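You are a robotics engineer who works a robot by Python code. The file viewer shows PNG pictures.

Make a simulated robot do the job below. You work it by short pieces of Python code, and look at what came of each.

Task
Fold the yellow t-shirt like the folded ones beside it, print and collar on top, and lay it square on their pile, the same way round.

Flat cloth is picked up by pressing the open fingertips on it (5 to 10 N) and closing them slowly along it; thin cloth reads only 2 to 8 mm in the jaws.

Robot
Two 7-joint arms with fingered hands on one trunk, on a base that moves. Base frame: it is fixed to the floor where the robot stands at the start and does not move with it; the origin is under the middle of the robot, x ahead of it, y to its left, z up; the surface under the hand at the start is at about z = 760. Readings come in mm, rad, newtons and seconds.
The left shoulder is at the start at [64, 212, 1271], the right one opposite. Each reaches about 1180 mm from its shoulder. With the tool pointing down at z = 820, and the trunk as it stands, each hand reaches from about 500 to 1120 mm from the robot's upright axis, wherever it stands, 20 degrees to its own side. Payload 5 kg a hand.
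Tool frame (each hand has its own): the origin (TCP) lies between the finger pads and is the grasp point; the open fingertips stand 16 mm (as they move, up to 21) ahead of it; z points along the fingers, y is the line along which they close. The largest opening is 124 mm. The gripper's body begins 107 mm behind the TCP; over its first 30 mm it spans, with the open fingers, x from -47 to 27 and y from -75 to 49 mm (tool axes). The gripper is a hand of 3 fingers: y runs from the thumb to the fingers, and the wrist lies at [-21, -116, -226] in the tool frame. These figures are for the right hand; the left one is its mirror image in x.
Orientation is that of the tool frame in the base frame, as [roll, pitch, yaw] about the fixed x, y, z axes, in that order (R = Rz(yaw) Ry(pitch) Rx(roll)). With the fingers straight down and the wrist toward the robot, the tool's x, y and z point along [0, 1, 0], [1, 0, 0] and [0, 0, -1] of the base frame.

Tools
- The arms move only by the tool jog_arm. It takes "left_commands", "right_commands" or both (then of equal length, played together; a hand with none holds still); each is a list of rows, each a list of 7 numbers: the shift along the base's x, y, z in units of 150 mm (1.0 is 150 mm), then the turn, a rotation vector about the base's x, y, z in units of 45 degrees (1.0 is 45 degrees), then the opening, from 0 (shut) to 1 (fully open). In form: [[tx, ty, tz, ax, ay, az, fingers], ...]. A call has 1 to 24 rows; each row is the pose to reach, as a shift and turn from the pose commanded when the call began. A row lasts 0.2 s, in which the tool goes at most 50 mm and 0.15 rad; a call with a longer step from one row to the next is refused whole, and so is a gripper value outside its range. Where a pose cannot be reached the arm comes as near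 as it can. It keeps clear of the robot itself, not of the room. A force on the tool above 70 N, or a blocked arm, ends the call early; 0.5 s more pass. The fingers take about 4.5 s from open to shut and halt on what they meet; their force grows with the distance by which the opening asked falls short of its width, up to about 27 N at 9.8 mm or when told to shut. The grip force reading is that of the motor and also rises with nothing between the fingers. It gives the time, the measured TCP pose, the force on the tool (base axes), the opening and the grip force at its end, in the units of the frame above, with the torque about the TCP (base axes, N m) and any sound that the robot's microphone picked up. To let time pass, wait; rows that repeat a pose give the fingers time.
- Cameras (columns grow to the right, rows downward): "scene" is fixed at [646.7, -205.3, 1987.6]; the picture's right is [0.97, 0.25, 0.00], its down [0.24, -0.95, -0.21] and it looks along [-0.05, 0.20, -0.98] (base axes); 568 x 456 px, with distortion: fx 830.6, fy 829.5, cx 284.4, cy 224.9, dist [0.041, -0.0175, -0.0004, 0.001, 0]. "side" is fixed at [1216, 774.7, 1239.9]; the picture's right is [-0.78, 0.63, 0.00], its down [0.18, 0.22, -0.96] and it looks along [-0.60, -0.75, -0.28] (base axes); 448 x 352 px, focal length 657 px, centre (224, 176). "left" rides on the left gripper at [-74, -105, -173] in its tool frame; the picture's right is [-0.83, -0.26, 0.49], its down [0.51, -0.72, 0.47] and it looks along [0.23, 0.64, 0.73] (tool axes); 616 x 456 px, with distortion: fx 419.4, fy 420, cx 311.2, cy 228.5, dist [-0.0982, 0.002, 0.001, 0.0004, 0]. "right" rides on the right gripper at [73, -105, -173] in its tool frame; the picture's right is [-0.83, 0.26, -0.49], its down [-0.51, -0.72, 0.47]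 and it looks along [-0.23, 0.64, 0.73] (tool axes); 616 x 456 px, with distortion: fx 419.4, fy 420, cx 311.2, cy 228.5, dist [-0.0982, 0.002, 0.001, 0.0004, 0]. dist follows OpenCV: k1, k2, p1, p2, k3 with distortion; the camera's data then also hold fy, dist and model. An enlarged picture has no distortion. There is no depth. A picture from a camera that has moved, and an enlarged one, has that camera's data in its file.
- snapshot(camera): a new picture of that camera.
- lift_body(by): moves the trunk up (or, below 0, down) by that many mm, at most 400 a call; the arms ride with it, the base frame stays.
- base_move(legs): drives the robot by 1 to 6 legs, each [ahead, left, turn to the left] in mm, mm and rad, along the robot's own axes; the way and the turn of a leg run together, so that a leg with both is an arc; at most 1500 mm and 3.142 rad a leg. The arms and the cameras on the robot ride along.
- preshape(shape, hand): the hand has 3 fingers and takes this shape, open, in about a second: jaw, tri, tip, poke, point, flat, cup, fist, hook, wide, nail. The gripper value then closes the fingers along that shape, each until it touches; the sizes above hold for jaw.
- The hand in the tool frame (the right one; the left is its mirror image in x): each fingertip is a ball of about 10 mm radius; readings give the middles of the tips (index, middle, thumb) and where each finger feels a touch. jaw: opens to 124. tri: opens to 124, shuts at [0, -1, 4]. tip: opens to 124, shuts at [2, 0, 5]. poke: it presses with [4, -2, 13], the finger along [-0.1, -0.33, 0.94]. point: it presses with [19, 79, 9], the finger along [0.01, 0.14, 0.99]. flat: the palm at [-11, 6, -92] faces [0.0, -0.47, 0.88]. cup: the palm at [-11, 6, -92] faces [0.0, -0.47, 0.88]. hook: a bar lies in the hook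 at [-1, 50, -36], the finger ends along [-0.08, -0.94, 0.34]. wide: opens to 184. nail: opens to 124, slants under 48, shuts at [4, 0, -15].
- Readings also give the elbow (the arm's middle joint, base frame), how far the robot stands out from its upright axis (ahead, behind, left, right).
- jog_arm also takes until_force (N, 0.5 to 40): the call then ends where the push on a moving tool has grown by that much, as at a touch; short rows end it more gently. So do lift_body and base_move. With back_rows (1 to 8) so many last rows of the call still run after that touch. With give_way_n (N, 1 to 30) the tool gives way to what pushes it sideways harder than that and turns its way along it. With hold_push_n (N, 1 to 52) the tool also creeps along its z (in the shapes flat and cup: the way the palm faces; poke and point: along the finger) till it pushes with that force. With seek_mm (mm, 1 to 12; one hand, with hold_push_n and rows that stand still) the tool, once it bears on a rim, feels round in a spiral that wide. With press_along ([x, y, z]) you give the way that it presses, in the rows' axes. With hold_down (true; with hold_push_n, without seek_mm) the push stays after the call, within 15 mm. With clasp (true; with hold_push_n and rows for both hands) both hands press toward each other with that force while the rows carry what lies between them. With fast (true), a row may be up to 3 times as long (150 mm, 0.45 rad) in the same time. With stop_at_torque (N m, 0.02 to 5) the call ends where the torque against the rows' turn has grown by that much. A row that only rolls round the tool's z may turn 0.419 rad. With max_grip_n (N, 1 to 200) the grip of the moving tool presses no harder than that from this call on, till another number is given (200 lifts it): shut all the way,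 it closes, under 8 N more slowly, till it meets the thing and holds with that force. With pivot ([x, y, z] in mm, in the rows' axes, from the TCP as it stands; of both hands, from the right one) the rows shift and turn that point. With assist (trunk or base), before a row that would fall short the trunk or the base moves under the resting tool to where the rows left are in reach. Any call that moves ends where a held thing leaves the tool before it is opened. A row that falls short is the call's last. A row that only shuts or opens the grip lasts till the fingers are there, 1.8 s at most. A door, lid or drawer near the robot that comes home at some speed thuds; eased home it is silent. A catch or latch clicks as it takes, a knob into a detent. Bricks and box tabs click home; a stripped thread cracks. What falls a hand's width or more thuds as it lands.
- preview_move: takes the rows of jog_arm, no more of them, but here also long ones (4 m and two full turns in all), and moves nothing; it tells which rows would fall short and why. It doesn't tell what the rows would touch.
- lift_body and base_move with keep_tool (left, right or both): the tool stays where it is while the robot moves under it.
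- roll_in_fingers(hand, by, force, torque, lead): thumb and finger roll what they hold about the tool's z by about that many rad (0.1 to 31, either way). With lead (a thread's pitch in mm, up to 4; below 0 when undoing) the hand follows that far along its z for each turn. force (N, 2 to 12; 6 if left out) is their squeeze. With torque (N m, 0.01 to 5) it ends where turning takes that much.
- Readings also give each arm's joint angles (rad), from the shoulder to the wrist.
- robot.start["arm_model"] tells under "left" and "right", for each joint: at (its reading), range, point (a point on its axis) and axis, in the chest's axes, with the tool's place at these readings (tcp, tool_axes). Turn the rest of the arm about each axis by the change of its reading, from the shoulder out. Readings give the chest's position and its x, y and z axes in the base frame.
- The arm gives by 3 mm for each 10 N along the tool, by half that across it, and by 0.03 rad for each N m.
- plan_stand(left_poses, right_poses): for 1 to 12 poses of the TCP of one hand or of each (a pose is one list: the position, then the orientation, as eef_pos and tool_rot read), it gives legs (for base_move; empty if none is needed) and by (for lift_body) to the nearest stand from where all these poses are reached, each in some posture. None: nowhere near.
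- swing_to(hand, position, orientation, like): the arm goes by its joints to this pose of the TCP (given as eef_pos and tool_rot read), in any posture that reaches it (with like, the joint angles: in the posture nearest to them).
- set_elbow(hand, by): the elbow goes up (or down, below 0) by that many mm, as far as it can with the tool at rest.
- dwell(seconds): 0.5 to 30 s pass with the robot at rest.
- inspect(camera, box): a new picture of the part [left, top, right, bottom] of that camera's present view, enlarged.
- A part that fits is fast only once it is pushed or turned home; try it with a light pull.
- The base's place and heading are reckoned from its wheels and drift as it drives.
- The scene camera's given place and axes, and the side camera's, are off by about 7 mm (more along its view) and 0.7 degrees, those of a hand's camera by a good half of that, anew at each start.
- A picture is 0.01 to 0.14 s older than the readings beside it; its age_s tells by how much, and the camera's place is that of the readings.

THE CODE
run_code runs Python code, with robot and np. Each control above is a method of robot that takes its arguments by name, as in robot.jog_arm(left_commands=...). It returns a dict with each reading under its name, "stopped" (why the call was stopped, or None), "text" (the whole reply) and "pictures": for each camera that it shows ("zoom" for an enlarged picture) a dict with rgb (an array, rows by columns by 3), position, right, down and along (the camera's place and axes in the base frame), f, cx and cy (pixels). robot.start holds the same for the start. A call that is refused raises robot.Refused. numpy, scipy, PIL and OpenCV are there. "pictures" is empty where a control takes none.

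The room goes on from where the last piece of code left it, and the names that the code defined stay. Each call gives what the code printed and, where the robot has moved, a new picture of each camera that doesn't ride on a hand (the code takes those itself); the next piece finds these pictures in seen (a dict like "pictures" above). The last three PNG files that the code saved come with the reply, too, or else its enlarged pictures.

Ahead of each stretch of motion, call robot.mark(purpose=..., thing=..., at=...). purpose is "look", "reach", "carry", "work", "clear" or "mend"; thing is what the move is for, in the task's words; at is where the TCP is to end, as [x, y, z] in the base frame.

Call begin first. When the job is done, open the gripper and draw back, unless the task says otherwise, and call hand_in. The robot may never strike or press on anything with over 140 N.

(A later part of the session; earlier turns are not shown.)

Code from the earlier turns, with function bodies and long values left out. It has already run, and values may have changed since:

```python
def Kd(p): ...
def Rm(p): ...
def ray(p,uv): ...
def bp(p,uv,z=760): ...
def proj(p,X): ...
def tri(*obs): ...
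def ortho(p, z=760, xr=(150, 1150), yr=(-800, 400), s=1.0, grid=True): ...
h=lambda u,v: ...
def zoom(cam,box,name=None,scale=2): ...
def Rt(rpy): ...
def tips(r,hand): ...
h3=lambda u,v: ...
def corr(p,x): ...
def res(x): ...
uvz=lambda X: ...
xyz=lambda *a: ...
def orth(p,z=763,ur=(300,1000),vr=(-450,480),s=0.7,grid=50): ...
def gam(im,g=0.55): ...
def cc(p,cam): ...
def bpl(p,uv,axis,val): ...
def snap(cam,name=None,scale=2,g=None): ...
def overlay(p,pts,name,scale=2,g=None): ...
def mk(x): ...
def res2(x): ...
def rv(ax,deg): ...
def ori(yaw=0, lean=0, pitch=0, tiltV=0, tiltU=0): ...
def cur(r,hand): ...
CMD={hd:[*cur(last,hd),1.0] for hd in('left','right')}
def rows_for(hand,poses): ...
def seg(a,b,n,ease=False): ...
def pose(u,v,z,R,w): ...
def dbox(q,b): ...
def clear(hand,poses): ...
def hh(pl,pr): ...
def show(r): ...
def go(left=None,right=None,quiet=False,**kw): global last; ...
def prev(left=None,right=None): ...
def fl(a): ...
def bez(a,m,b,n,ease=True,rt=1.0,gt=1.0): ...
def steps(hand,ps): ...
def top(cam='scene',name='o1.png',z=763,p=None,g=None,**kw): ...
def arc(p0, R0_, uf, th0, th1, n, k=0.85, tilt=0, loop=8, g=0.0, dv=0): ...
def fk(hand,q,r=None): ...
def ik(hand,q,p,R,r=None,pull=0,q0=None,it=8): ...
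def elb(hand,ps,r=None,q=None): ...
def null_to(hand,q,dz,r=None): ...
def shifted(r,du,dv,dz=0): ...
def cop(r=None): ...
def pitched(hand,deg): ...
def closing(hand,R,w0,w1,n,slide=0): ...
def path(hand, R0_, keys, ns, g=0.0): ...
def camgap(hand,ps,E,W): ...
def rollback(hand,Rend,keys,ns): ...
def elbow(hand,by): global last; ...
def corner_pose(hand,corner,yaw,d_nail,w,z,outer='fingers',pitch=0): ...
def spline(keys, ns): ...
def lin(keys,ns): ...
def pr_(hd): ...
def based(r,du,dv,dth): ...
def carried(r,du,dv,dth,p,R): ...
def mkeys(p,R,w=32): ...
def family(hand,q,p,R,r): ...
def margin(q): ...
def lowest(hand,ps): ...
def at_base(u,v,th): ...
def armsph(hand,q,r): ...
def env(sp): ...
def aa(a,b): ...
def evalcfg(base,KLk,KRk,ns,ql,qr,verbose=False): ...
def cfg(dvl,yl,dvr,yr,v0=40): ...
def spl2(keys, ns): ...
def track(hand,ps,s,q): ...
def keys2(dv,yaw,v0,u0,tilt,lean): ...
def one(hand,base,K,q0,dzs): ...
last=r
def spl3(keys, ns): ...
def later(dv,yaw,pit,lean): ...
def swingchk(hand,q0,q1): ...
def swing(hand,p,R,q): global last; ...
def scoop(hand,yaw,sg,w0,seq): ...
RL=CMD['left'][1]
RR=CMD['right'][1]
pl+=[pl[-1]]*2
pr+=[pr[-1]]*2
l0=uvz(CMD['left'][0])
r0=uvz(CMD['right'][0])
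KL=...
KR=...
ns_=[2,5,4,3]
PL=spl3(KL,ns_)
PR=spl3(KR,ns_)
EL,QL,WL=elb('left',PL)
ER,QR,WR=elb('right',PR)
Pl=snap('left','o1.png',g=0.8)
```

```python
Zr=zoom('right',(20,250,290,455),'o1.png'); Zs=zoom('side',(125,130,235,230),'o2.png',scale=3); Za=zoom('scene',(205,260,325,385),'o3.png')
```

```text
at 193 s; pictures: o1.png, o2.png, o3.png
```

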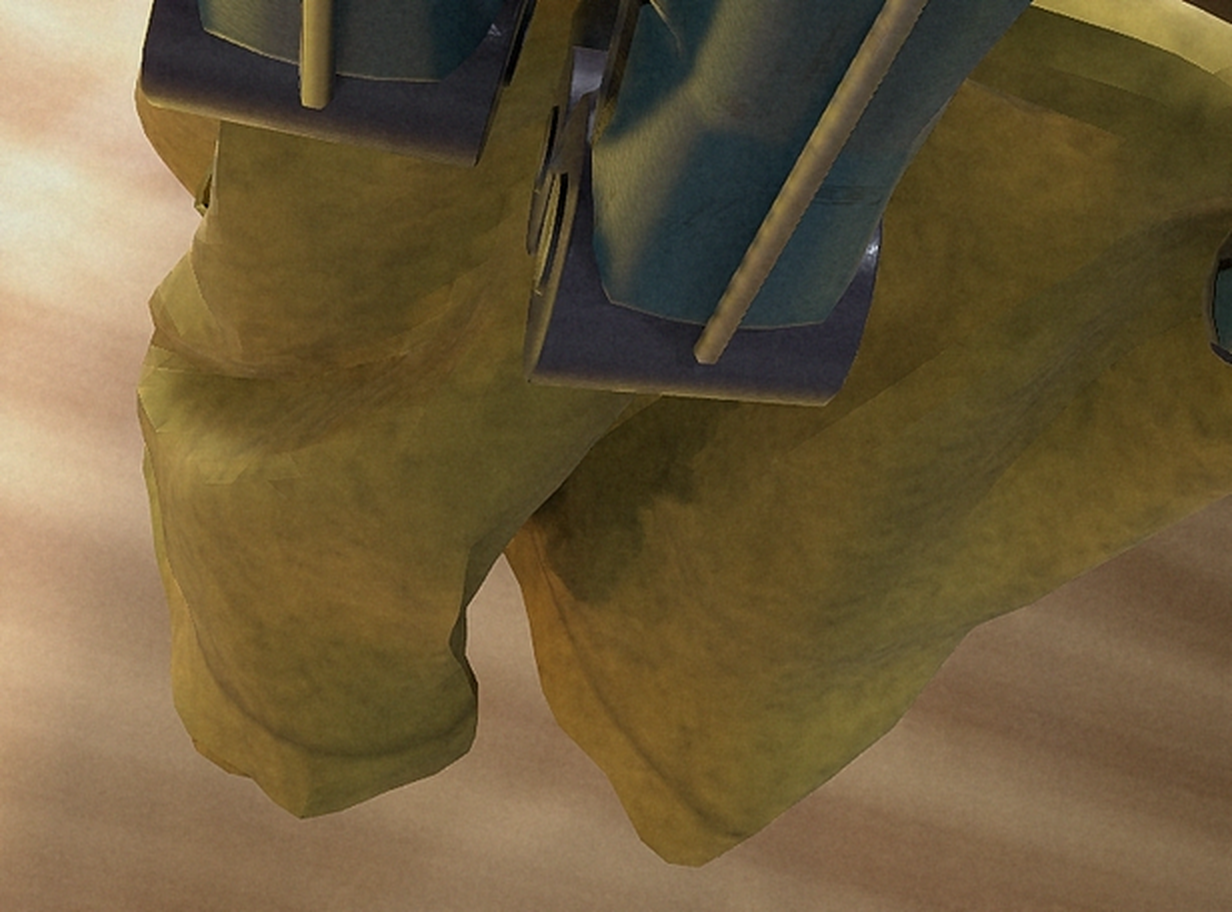

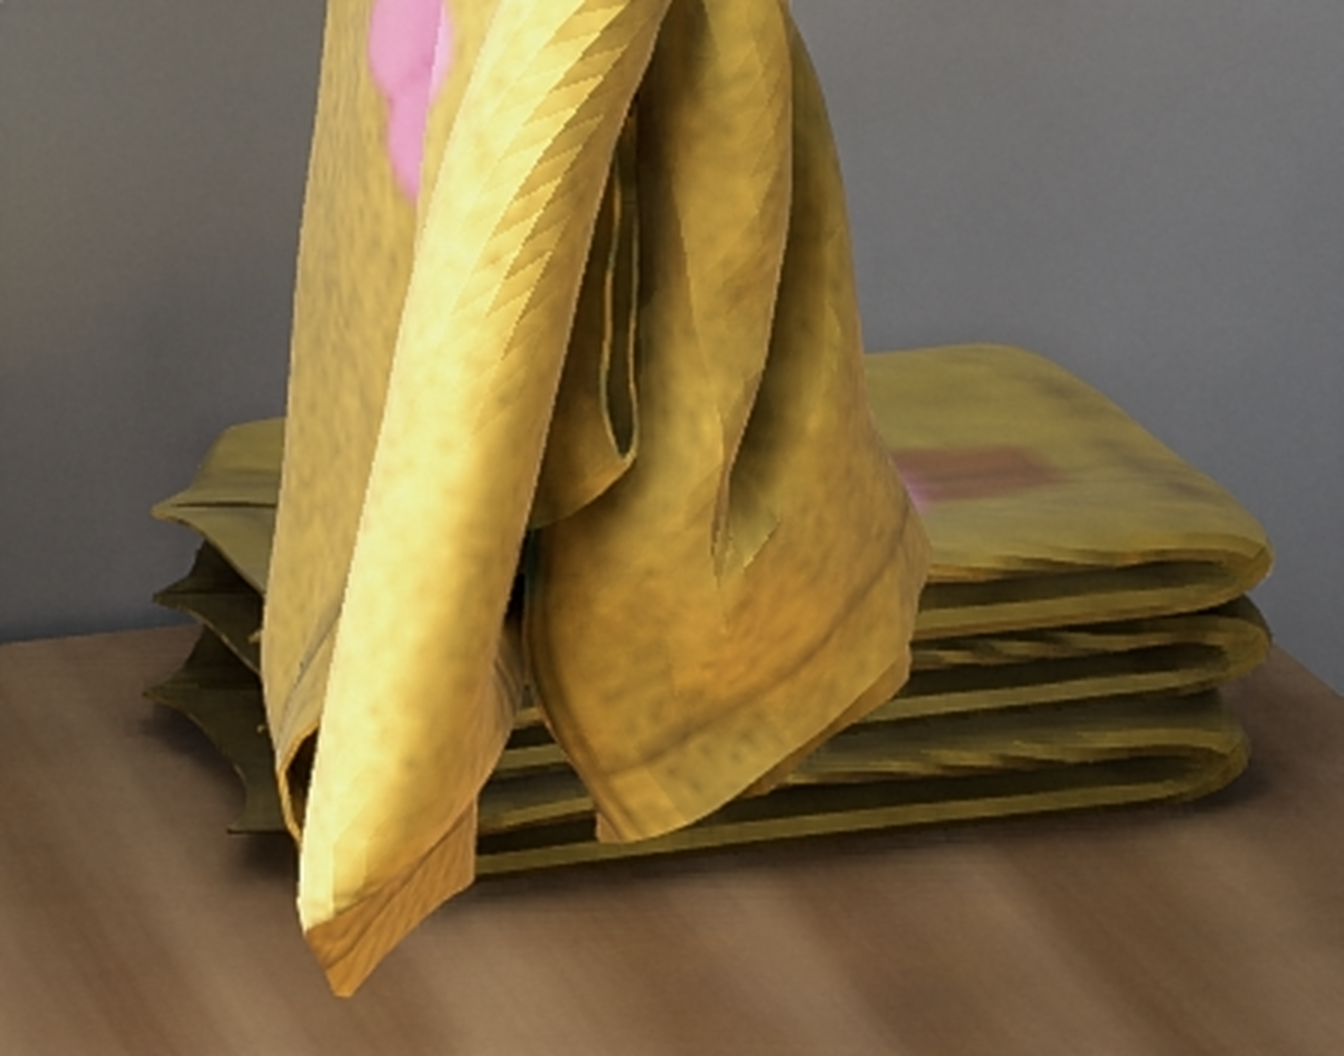

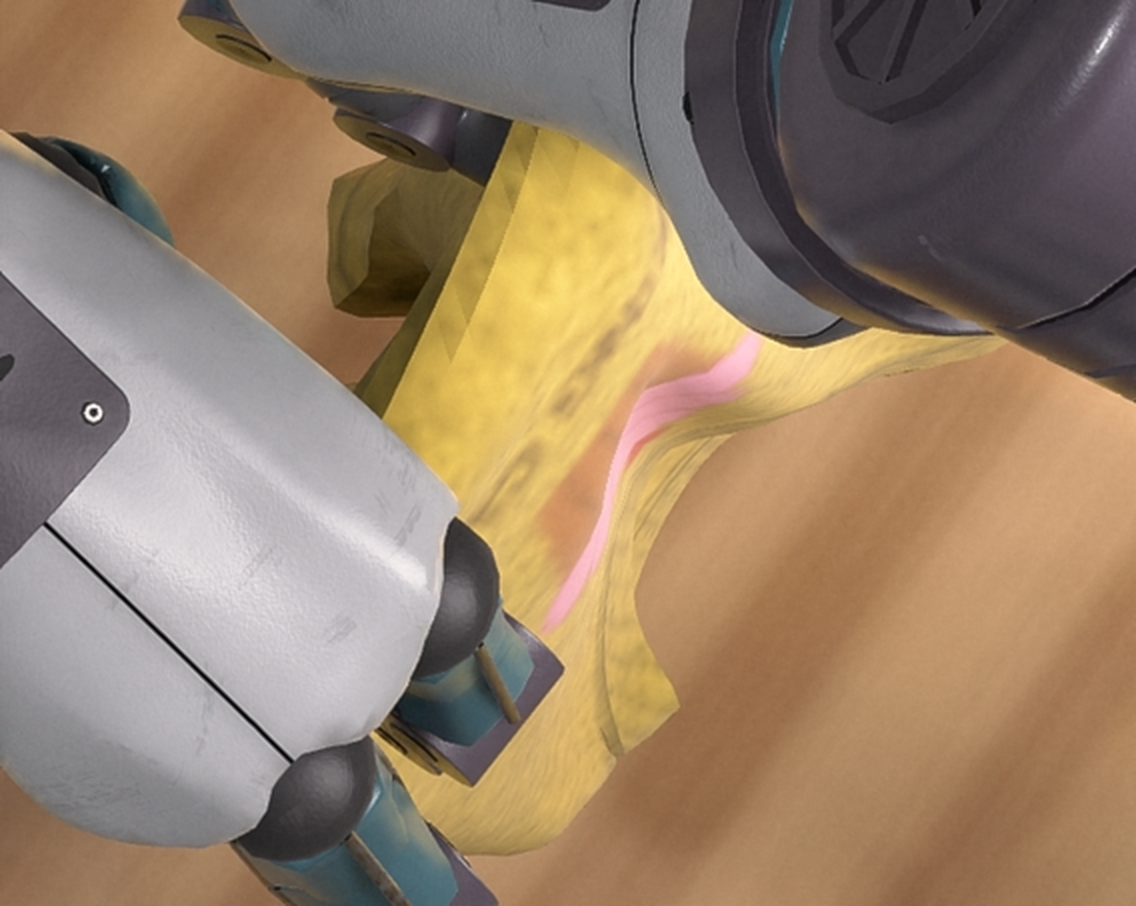

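```python
cr=cc(Zr,'right'); cs=cc(Zs,'side'); ca=cc(Za,'scene')
for nm,a,b in (('left lobe crest',(300,817),(915,650)),):
    X,e=tri((cr,h(*a)),(cs,h3(*b))); print(nm,uvz(X),e)
X,e=tri((cr,h(300,817)),(ca,h(330,180))); print(uvz(X),e)
print([bpl(cr,h(*q),2,872).round().tolist() for q in [(145,450),(175,700),(300,817),(475,750),(505,545),(620,800),(690,866),(745,835),(970,630)]])
print('side',[bpl(cs,h3(*q),1,v).round().tolist() for q,v in [((345,995),110),((305,925),135),((600,840),110),((910,660),75),((525,620),110)]])
print('scene',[bpl(ca,h(*q),2,z).round().tolist() for q,z in [((678,708),840),((490,853),860),((1000,340),860),((330,180),872),((335,305),872)]])
cl=cc(Pl,'left'); print('left',[bpl(cl,h(*q),2,z).round().tolist() for q,z in [((982,822),860),((725,842),840),((860,690),900),((700,572),1060),((255,690),1060)]])
```

```text
left lobe crest [554.3  79.  889. ] [2.4, 2.4]
[550.6  83.7 918.9] [3.0, 3.0]
[[610.0, 124.0, 872.0], [573.0, 101.0, 872.0], [561.0, 76.0, 872.0], [576.0, 54.0, 872.0], [611.0, 62.0, 872.0], [574.0, 27.0, 872.0], [566.0, 11.0, 872.0], [573.0, 3.0, 872.0], [620.0, -34.0, 872.0]]
side [[658.0, 110.0, 851.0], [670.0, 135.0, 873.0], [616.0, 110.0, 872.0], [551.0, 75.0, 885.0], [627.0, 110.0, 911.0]]
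scene [[653.0, 46.0, 840.0], [640.0, 5.0, 860.0], [666.0, 135.0, 860.0], [546.0, 90.0, 872.0], [560.0, 71.0, 872.0]]
left [[668.0, 153.0, 860.0], [649.0, 30.0, 840.0], [608.0, 131.0, 900.0], [593.0, 141.0, 1060.0], [574.0, -28.0, 1060.0]]
at 193 s; pictures: none, as the robot has not moved
```

```python
HD=3.0
def both(C_,ns):
    # C_: centre u, centre v, z(left), tilt, lean share, width
    d=52.0; du_=-d*np.sin(np.radians(HD))
    KL=[(600,110,1062,-171,-10,0,-5,0)]+[(u+du_*0.5,v+d,z,-173,-10,t,-11*l,w) for u,v,z,t,l,w in C_]
    KR=[(602,6,1065,-9,10,0,-3,0)]+[(u-du_*0.5,v-d,z+3,-12,10,t,-8*l,w) for u,v,z,t,l,w in C_]
    return spl3(KL,ns),spl3(KR,ns)
C_=[(635,-100,1066,6,0.85,0),(655,-250,1045,8,1,0),(640,-254,1003,8,1,0),(550,-259,990,10,1,0),(470,-263,912,12,1,0),(405,-266,852,14,1,0),(365,-268,855,6,1,0)]
ns_=[6,6,3,4,4,4,3]; ii=np.cumsum(ns_)-1
PL,PR=both(C_,ns_)
EL,QL,WL=elb('left',PL)
print('L cam',camgap('left',PL,EL,WL),EL[ii].round().tolist(),np.min([margin(x) for x in QL],0).round(2).tolist(),[env(armsph('left',QL[i],last)) for i in ii])
ER,QR,WR=elb('right',PR[:6]); print(ER[-1].round(),QR[-1].round(2))
for dz in (0,-60,-100):
    q=null_to('right',QR[-1],dz) if dz else QR[-1]
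    E,Q,W=elb('right',PR[6:],None,q)
    print(dz,uvz(fk('right',q)[2][3]).round(),E[ii[1:]-6].round().tolist(),np.min([margin(x) for x in Q],0).round(2).tolist(),[env(armsph('right',Q[i-6],last)) for i in ii[1:]])
print(hh(PL,PR),steps('left',PL),steps('right',PR))
```

```text
L cam [57, 58, 60, 61, 63, 64, 65, 67, 69, 71, 73, 74, 75, 76, 76, 75, 74, 73, 73, 74, 76, 78, 81, 82, 84, 86, 87, 87, 87, 86] [[549.0, 400.0, 1272.0], [507.0, 238.0, 1269.0], [509.0, 242.0, 1248.0], [519.0, 268.0, 1243.0], [515.0, 266.0, 1209.0], [504.0, 250.0, 1183.0], [500.0, 250.0, 1167.0]] [0.97, 0.65, 0.89, 0.83, 0.83, 0.41, 1.16] [('shelf', 80), ('shelf', 55), ('shelf', 66), ('wallR', 147), ('pile', 97), ('pile', 41), ('pile', 67)]
[  94. -235. 1034.] [ 1.4  0.3 -0.8  1.7  0.4 -1.3  0.5]
0 [  94. -235. 1034.] [[67.0, -267.0, 1052.0], [44.0, -267.0, 1030.0], [-49.0, -291.0, 1003.0], [-152.0, -286.0, 972.0], [-232.0, -274.0, 963.0], [-248.0, -291.0, 988.0]] [1.53, 0.72, 1.79, 0.54, 2.28, 0.72, 2.59] [('wallR', 30), ('wallR', 28), ('wallR', 12), ('wallR', 13), ('wallR', 16), ('wallR', 9)]
-60 [ 119. -153.  973.] [[100.0, -201.0, 998.0], [76.0, -198.0, 974.0], [-9.0, -211.0, 932.0], [-113.0, -196.0, 889.0], [-199.0, -178.0, 873.0], [-214.0, -195.0, 886.0]] [1.65, 0.53, 2.06, 0.54, 2.29, 0.63, 2.83] [('wallR', 51), ('wallR', 47), ('wallR', 41), ('wallR', 36), ('wallR', 32), ('wallR', 34)]
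-100 [161. -21. 941.] [[155.0, -96.0, 969.0], [133.0, -90.0, 944.0], [69.0, -86.0, 893.0], [-21.0, -58.0, 839.0], [-97.0, -33.0, 812.0], [-108.0, -48.0, 815.0]] [1.73, 0.24, 2.38, 0.54, 2.33, 0.56, 2.49] [('wallR', 51), ('wallR', 47), ('wallR', 41), ('wallR', 36), ('wallR', 32), ('wallR', 34)]
22 (np.float64(32.4), 0.067) (np.float64(32.4), 0.067)
at 193 s; pictures: none, as the robot has not moved
```

```python
r=go(PL[:6],PR[:6])
e=uvz(last['right_elbow']); by=float(np.clip(965-e[2],-110,0)); print('lower by',by)
if by<-15: elbow('right',by)
print(uvz(last['right_eef_pos']),last['left_grip_width'],last['right_grip_width'])
E,Q,W=elb('right',PR[6:]); print(E[ii[1:]-6].round().tolist(),[env(armsph('right',Q[i-6],last)) for i in ii[1:]])
Pl=snap('left','o1.png',g=0.8); Pr=snap('right','o2.png',g=0.8)
```

```text
t 195.3 stopped: None
left [ 633.9  -48.9 1066.2] err [ 0.3 -0.9  0.2] 0.2 F [ 0.4 -0.9 -0.4] w 8.4 gf 27.1 elbow [ 549.8  399.9 1271.2]
   tips [[-7.4, 12.8, 3.9], [15.1, 11.4, 4.0], [-0.9, -10.2, 2.1]] q [1.99, 0.6, -1.463, 1.335, 1.948, -1.541, -1.7]
right [ 636.8 -152.  1068.3] err [ 0.4  0.  -0.7] 0.2 F [-0.2  0.7  0.1] w 8.4 gf 26.8 elbow [  94.1 -234.1 1032. ]
   tips [[10.3, 14.3, 5.1], [-15.7, 13.2, 4.1], [2.3, -9.9, 1.8]] q [1.405, 0.297, -0.782, 1.689, 0.443, -1.333, 0.44]
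   left joints allow a turn about the tool's z of : [1.571, -2.618]
   right joints allow a turn about the tool's z of : [1.222, -3.142]
lower by -67.0
elbow [ 122.2 -139.7  966.1] [1.243, 0.082, -0.489, 1.689, 0.26, -1.429, 0.164] None
[ 637.2 -151.9 1067.9] 8.4 8.4
[[105.0, -190.0, 992.0], [82.0, -186.0, 968.0], [-1.0, -198.0, 924.0], [-105.0, -181.0, 879.0], [-191.0, -161.0, 862.0], [-205.0, -178.0, 873.0]] [('wallR', 51), ('wallR', 47), ('wallR', 41), ('wallR', 36), ('wallR', 32), ('wallR', 34)]
at 198 s; pictures: scene, side, o1.png, o2.png
```

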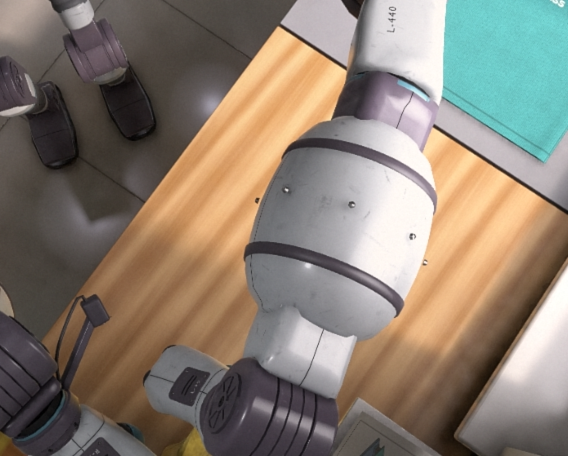

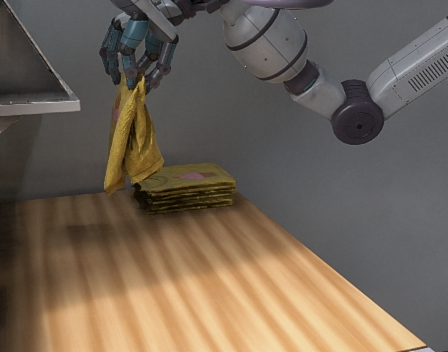

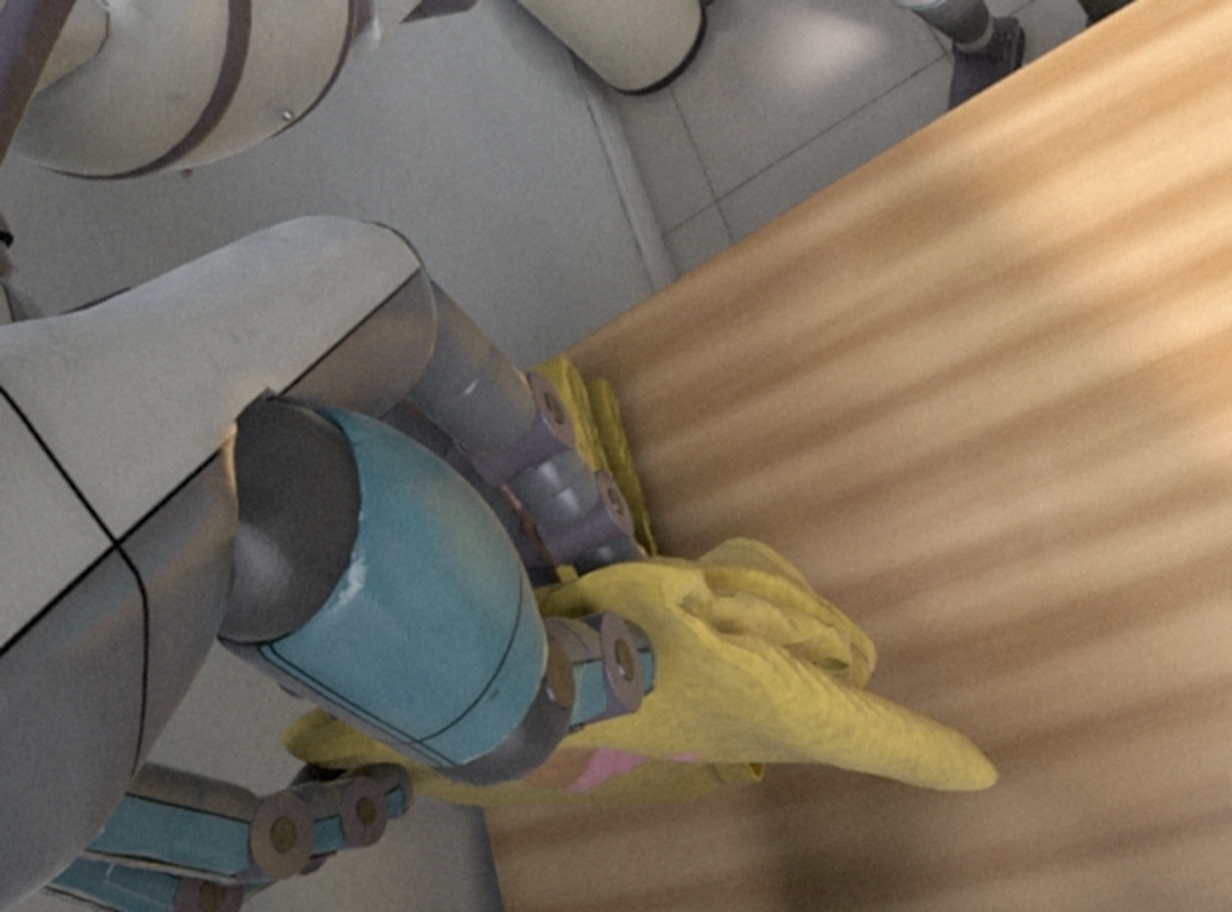

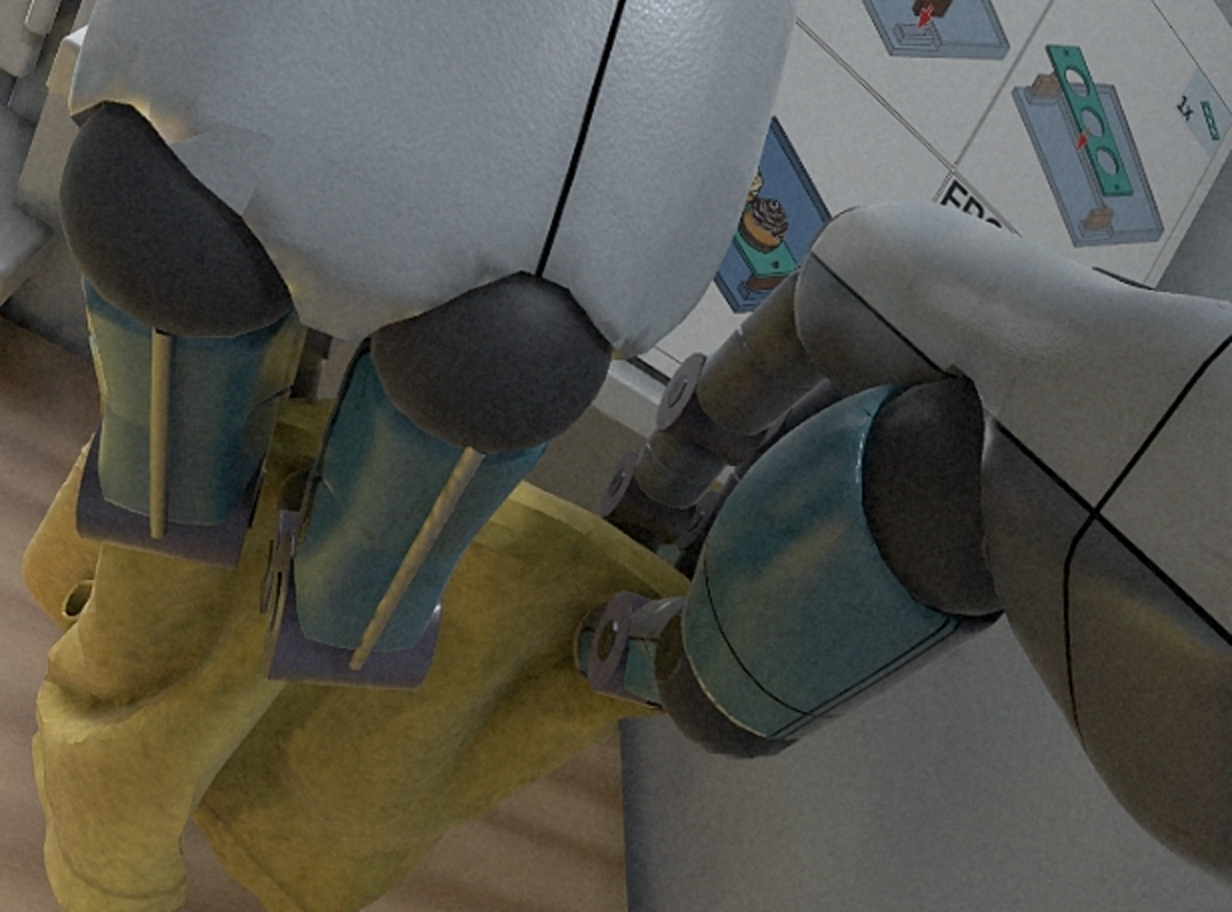

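```python
cl=cc(Pl,'left'); cr=cc(Pr,'right')
print('table edge at wall R',[bpl(cr,h(*q),2,761).round().tolist() for q in [(622,730),(628,905)]],' L',[bpl(cl,h(*q),2,761).round().tolist() for q in [(487,815),(505,905)]])
print('table front edge L',[bpl(cl,h(*q),2,761).round().tolist() for q in [(570,350),(1135,2)]])
print('pile L',bpl(cl,h(566,357),2,814).round(),bpl(cl,h(607,381),2,775).round(),bpl(cl,h(655,550),2,765).round())
Zl=zoom('left',(240,160,360,300),'o1.png'); Zs=zoom('side',(85,65,245,225),'o2.png',scale=3)
print('fold corners',bpl(cl,h(703,572),2,1064).round(),bpl(cl,h(283,738),2,1068).round(), 'shoulder L',bpl(cl,h(997,772),2,868).round())
```

```text
table edge at wall R [[834.0, -401.0, 761.0], [704.0, -398.0, 761.0]]  L [[648.0, -386.0, 761.0], [711.0, -389.0, 761.0]]
table front edge L [[349.0, -204.0, 761.0], [354.0, 224.0, 761.0]]
pile L [ 388. -179.  814.] [ 397. -175.  775.] [ 522. -185.  765.]
fold corners [ 629.  -17. 1064.] [ 623. -181. 1068.] shoulder L [706. -12. 868.]
at 198 s; pictures: o1.png, o2.png
```

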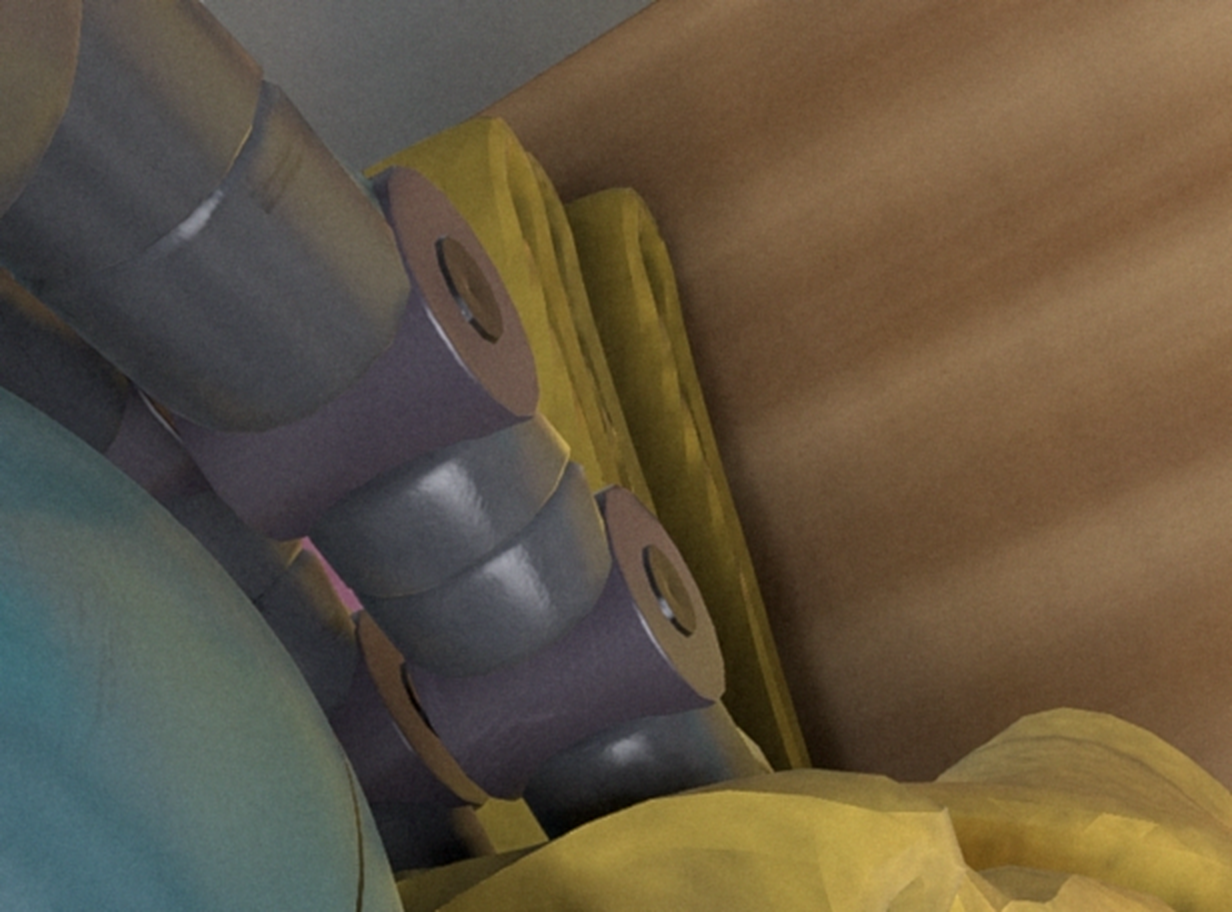

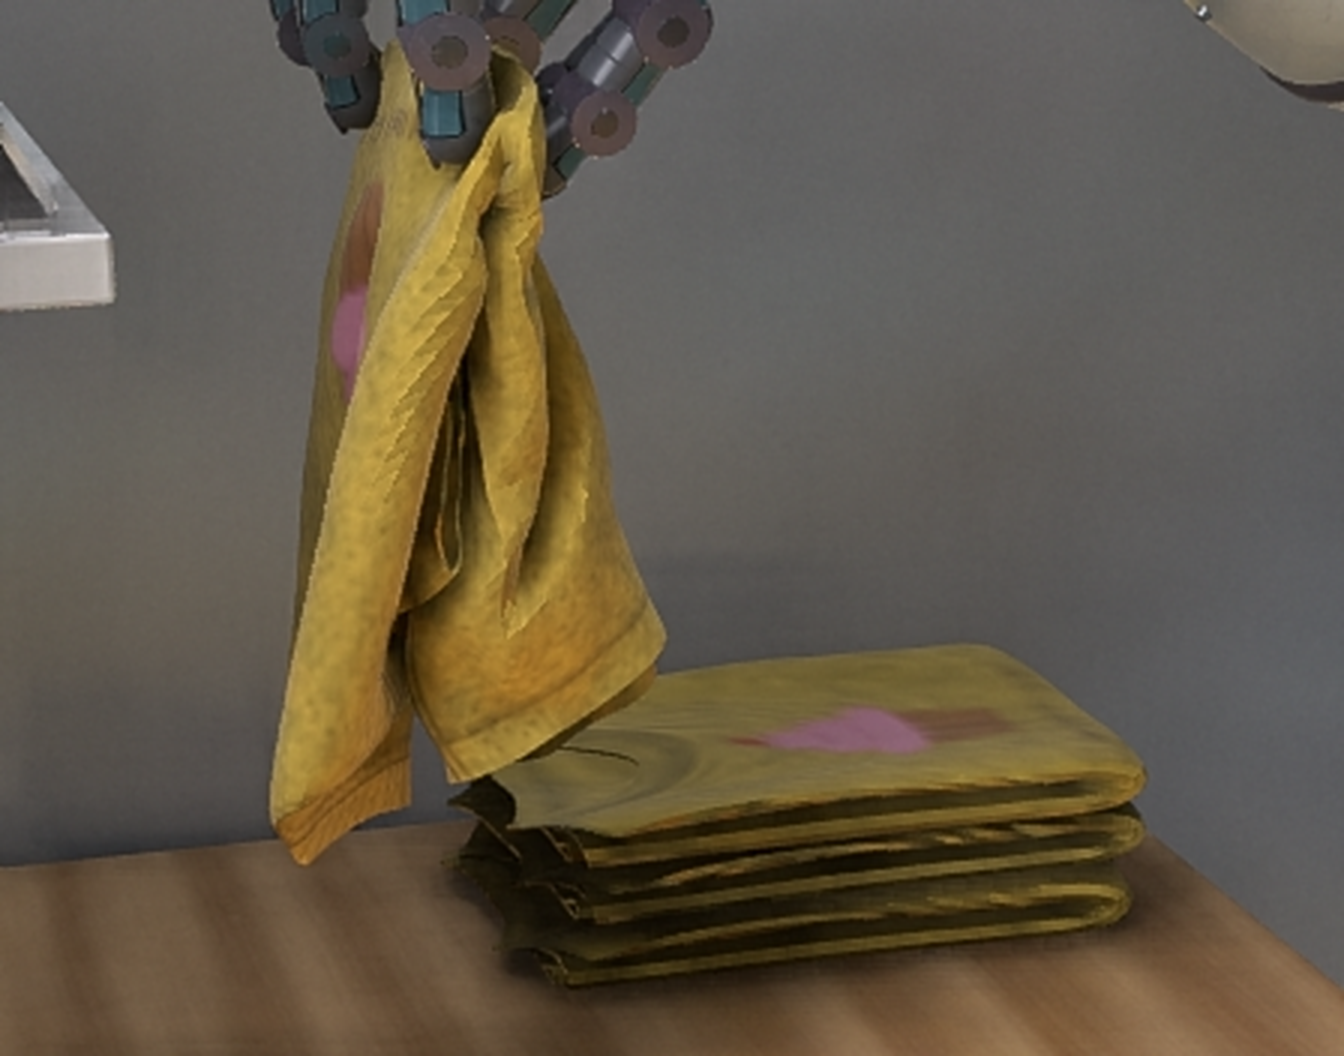

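```python
def both2(C_,ns,k0):
    d=52.0
    KL=[k0[0]]+[(u-0.5,v+d,z,-173,-10,t,-11*l,w) for u,v,z,t,l,w in C_]
    KR=[k0[1]]+[(u+1.5,v-d,z+2,-12,10,t,-8*l,w) for u,v,z,t,l,w in C_]
    return spl3(KL,ns),spl3(KR,ns),(KL[-1],KR[-1])
k0=((*uvz(CMD['left'][0]),-173,-10,6,-11*0.85,0),(*uvz(CMD['right'][0]),-12,10,6,-8*0.85,0))
C_=[(664,-235,1045,9,1,0),(664,-258,990,9,1,0),(620,-259,975,9,1,0),(545,-260,969,10,1,0)]
ns_=[5,3,3,4]; ii=np.cumsum(ns_)-1
PL,PR,k1=both2(C_,ns_,k0)
EL,QL,WL=elb('left',PL); ER,QR,WR=elb('right',PR)
print(steps('left',PL),steps('right',PR),hh(PL,PR),min(camgap('left',PL,EL,WL)),[env(armsph('left',QL[i],last)) for i in ii],[env(armsph('right',QR[i],last)) for i in ii],ER[ii].round().tolist())
prev(PL,PR)
r=go(PL,PR)
Zs=zoom('side',(85,85,255,235),'o2.png',scale=3); Pl=snap('left','o1.png',g=0.8); Pr=snap('right','o3.png',g=0.7)
```

```text
(np.float64(38.4), 0.019) (np.float64(38.3), 0.018) 22 66 [('shelf', 47), ('shelf', 42), ('shelf', 86), ('wallR', 146)] [('shelf', 48), ('shelf', 42), ('wallR', 42), ('wallR', 40)] [[109.0, -182.0, 989.0], [93.0, -181.0, 973.0], [54.0, -186.0, 947.0], [-14.0, -195.0, 916.0]]
every row is in reach
left fingertips at the last pose, as now bent (base frame): [[438.0, -366.0, 960.0], [434.0, -388.0, 965.0], [458.0, -375.0, 970.0]]
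right fingertips at the last pose, as now bent (base frame): [[434.0, -472.0, 970.0], [419.0, -493.0, 973.0], [409.0, -467.0, 965.0]]
t 201.9 stopped: None
left [ 544.6 -208.7  969.3] err [ 0.1 -0.7  0.3] 0.2 F [ 0.8 -1.1 -0.9] w 8.4 gf 26.6 elbow [ 517.5  266.2 1230.1]
   tips [[-7.4, 12.8, 3.9], [15.1, 11.4, 4.0], [-0.9, -10.2, 2.1]] q [1.909, 0.312, -1.534, 1.223, 1.808, -1.332, -1.581]
right [ 546.7 -311.8  971.4] err [0.2 0.2 0.4] 0.2 F [-0.1  0.7  0.2] w 8.2 gf 27.2 elbow [ -37.6 -240.3  946. ]
   tips [[10.3, 14.3, 5.1], [-15.7, 13.2, 4.1], [2.3, -9.9, 1.8]] q [1.093, 0.456, -0.475, 1.719, 0.518, -1.082, 0.113]
   left joints allow a turn about the tool's z of : [1.745, -2.618]
   right joints allow a turn about the tool's z of : [1.222, -3.142]
at 202 s; pictures: scene, side, o2.png, o1.png, o3.png
```

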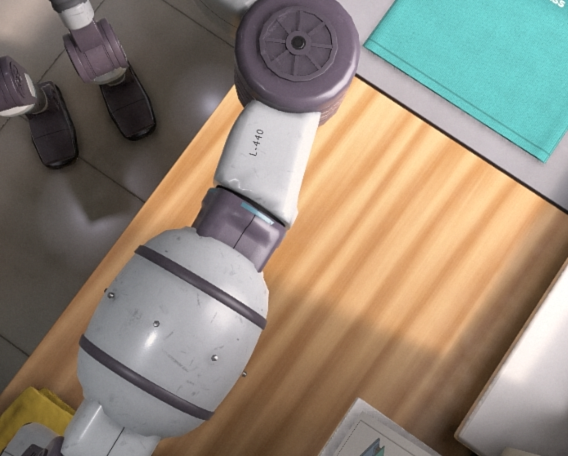

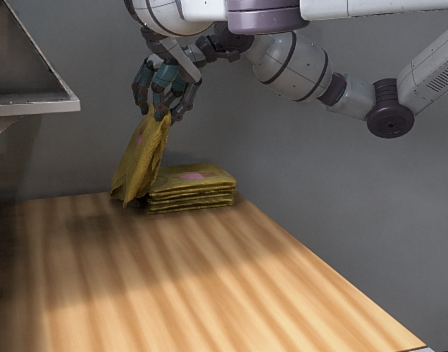

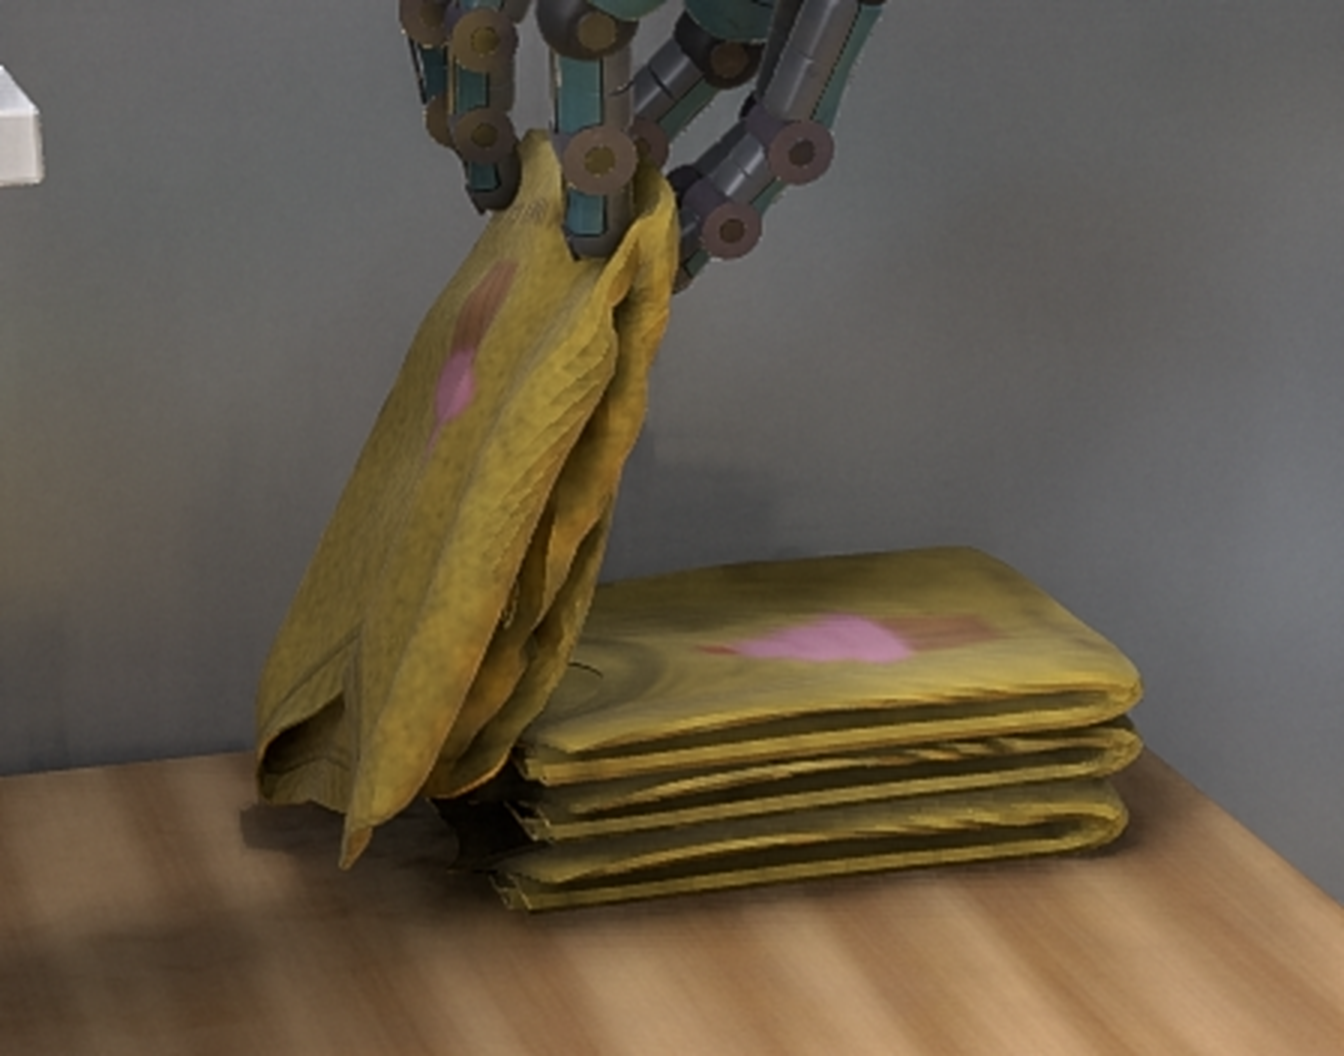

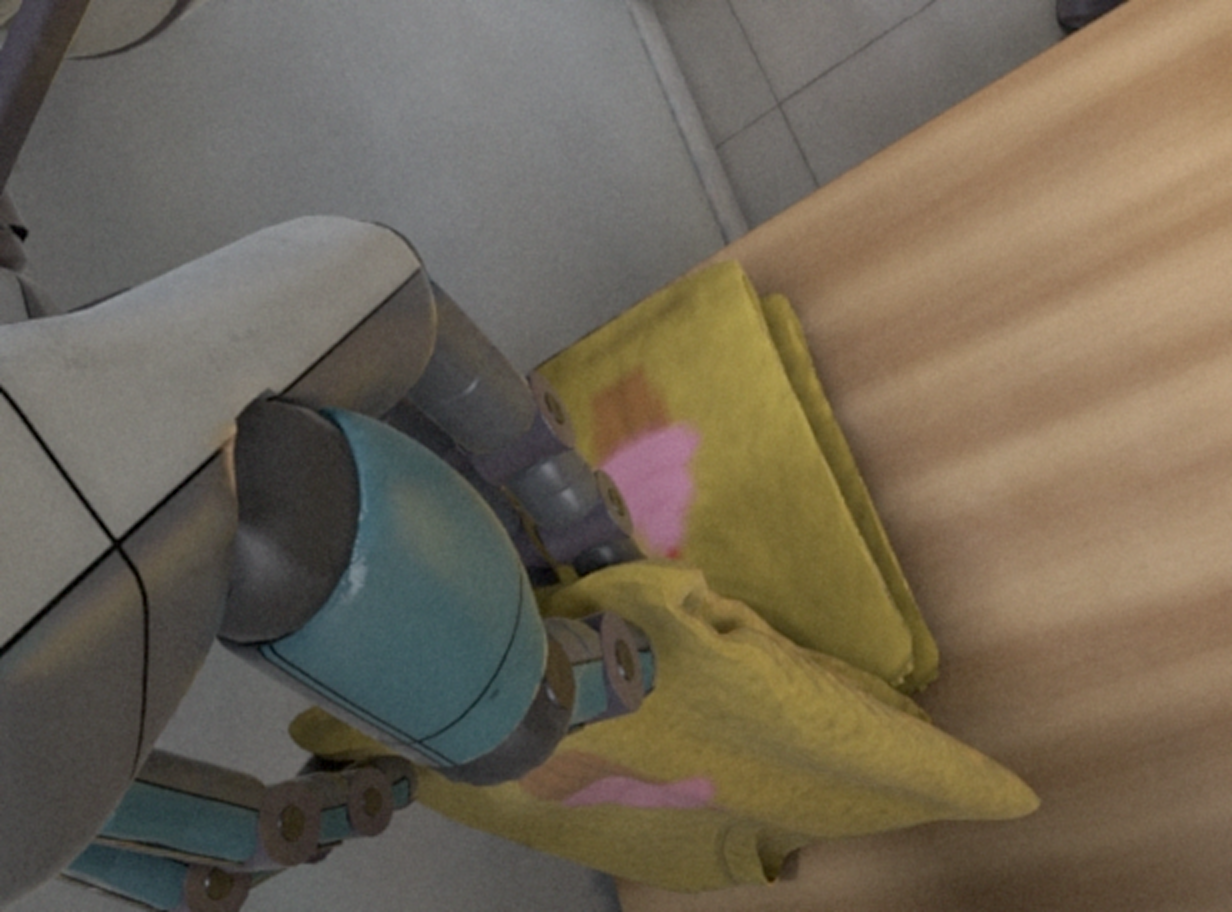

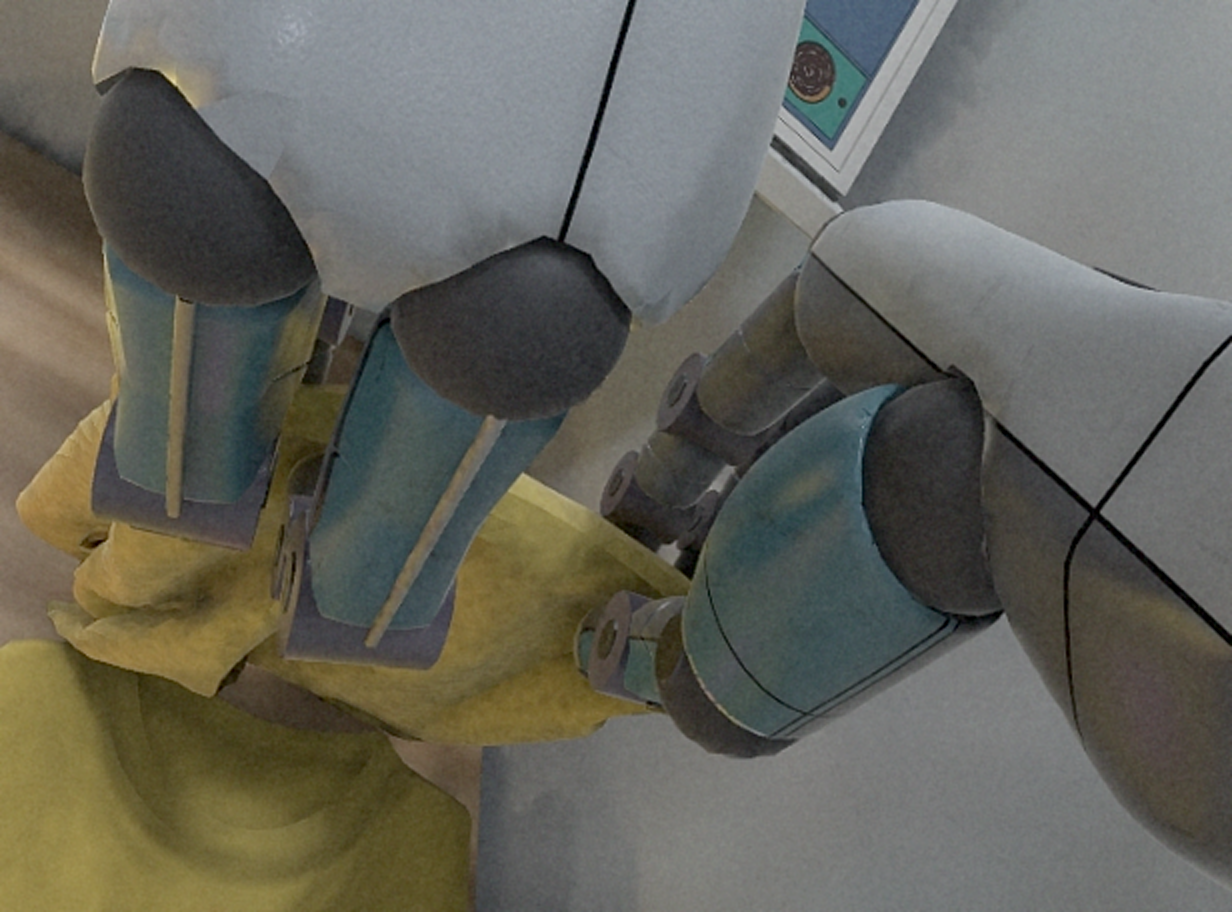

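```python
cl=cc(Pl,'left'); cr=cc(Pr,'right')
print('fold edge',[bpl(cl,h(*q),2,815).round().tolist() for q in [(535,370),(640,315),(738,262)]],'left edge',[bpl(cl,h(*q),2,816).round().tolist() for q in [(775,350),(850,520),(912,650)]],'cherry',bpl(cl,h(675,553),2,819).round(),'cup base',bpl(cl,h(617,382),2,819).round())
print('R: right edge',[bpl(cr,h(*q),2,815).round().tolist() for q in [(468,810),(472,905)]],'tips',[bpl(cr,h(*q),2,813).round().tolist() for q in [(385,733),(45,642)]],'neck',bpl(cr,h(235,875),2,817).round(),'wall',bpl(cr,h(480,760),2,761).round())
C_=[(510,-261,948,11,1,0),(455,-261,900,12,1,0),(410,-261,860,14,1,0)]
ns_=[2,3,4]; ii=np.cumsum(ns_)-1
PL,PR,k2=both2(C_,ns_,k1)
EL,QL,WL=elb('left',PL); ER,QR,WR=elb('right',PR)
print(steps('left',PL),steps('right',PR),hh(PL,PR),min(camgap('left',PL,EL,WL)),[env(armsph('left',QL[i],last)) for i in ii],[env(armsph('right',QR[i],last)) for i in ii],ER[ii].round().tolist(),QR[-1].round(2))
```

```text
fold edge [[377.0, -304.0, 815.0], [384.0, -236.0, 815.0], [388.0, -181.0, 815.0]] left edge [[435.0, -182.0, 816.0], [516.0, -181.0, 816.0], [572.0, -178.0, 816.0]] cherry [ 498. -260.  819.] cup base [ 410. -258.  819.]
R: right edge [[579.0, -357.0, 815.0], [541.0, -360.0, 815.0]] tips [[602.0, -317.0, 813.0], [588.0, -190.0, 813.0]] neck [ 529. -271.  817.] wall [ 643. -394.  761.]
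(np.float64(26.2), 0.01) (np.float64(26.2), 0.01) 22 75 [('pile', 134), ('pile', 85), ('pile', 46)] [('wallR', 34), ('wallR', 37), ('wallR', 37)] [[-79.0, -239.0, 931.0], [-150.0, -231.0, 912.0], [-211.0, -218.0, 904.0]] [ 0.7  0.6 -0.4  1.9  0.5 -0.8  0.1]
at 202 s; pictures: none, as the robot has not moved
```

```python
C_=[(508,-262,948,11,1,0),(452,-263,900,12,1,0),(408,-264,860,14,1,0)]
PL,PR,k2=both2(C_,ns_,k1)
r=go(PL,PR)
Zs=zoom('side',(105,115,275,235),'o2.png',scale=3); Pl=snap('left','o1.png',g=0.8); Pr=snap('right','o3.png',g=0.7)
```

```text
t 205.2 stopped: None
left [ 407.5 -212.   860.1] err [0.  0.  0.1] 0.2 F [ 0.5 -1.3 -0.4] w 8.4 gf 27.1 elbow [ 507.   254.  1187.1]
   tips [[-7.4, 12.8, 3.9], [15.1, 11.4, 4.0], [-0.9, -10.2, 2.1]] q [1.827, 0.278, -1.674, 1.496, 1.581, -1.115, -1.255]
right [ 409.4 -315.7  860.9] err [-0.1  0.3 -1.1] 0.3 F [0.1 0.9 0.4] w 8.0 gf 26.9 elbow [-212.7 -218.   903.9]
   tips [[10.3, 14.3, 5.1], [-15.7, 13.2, 4.1], [2.3, -9.9, 1.8]] q [0.703, 0.642, -0.354, 1.916, 0.539, -0.815, 0.105]
   left joints allow a turn about the tool's z of : [1.745, -2.618]
   right joints allow a turn about the tool's z of : [1.222, -3.142]
at 207 s; pictures: scene, side, o2.png, o1.png, o3.png
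```

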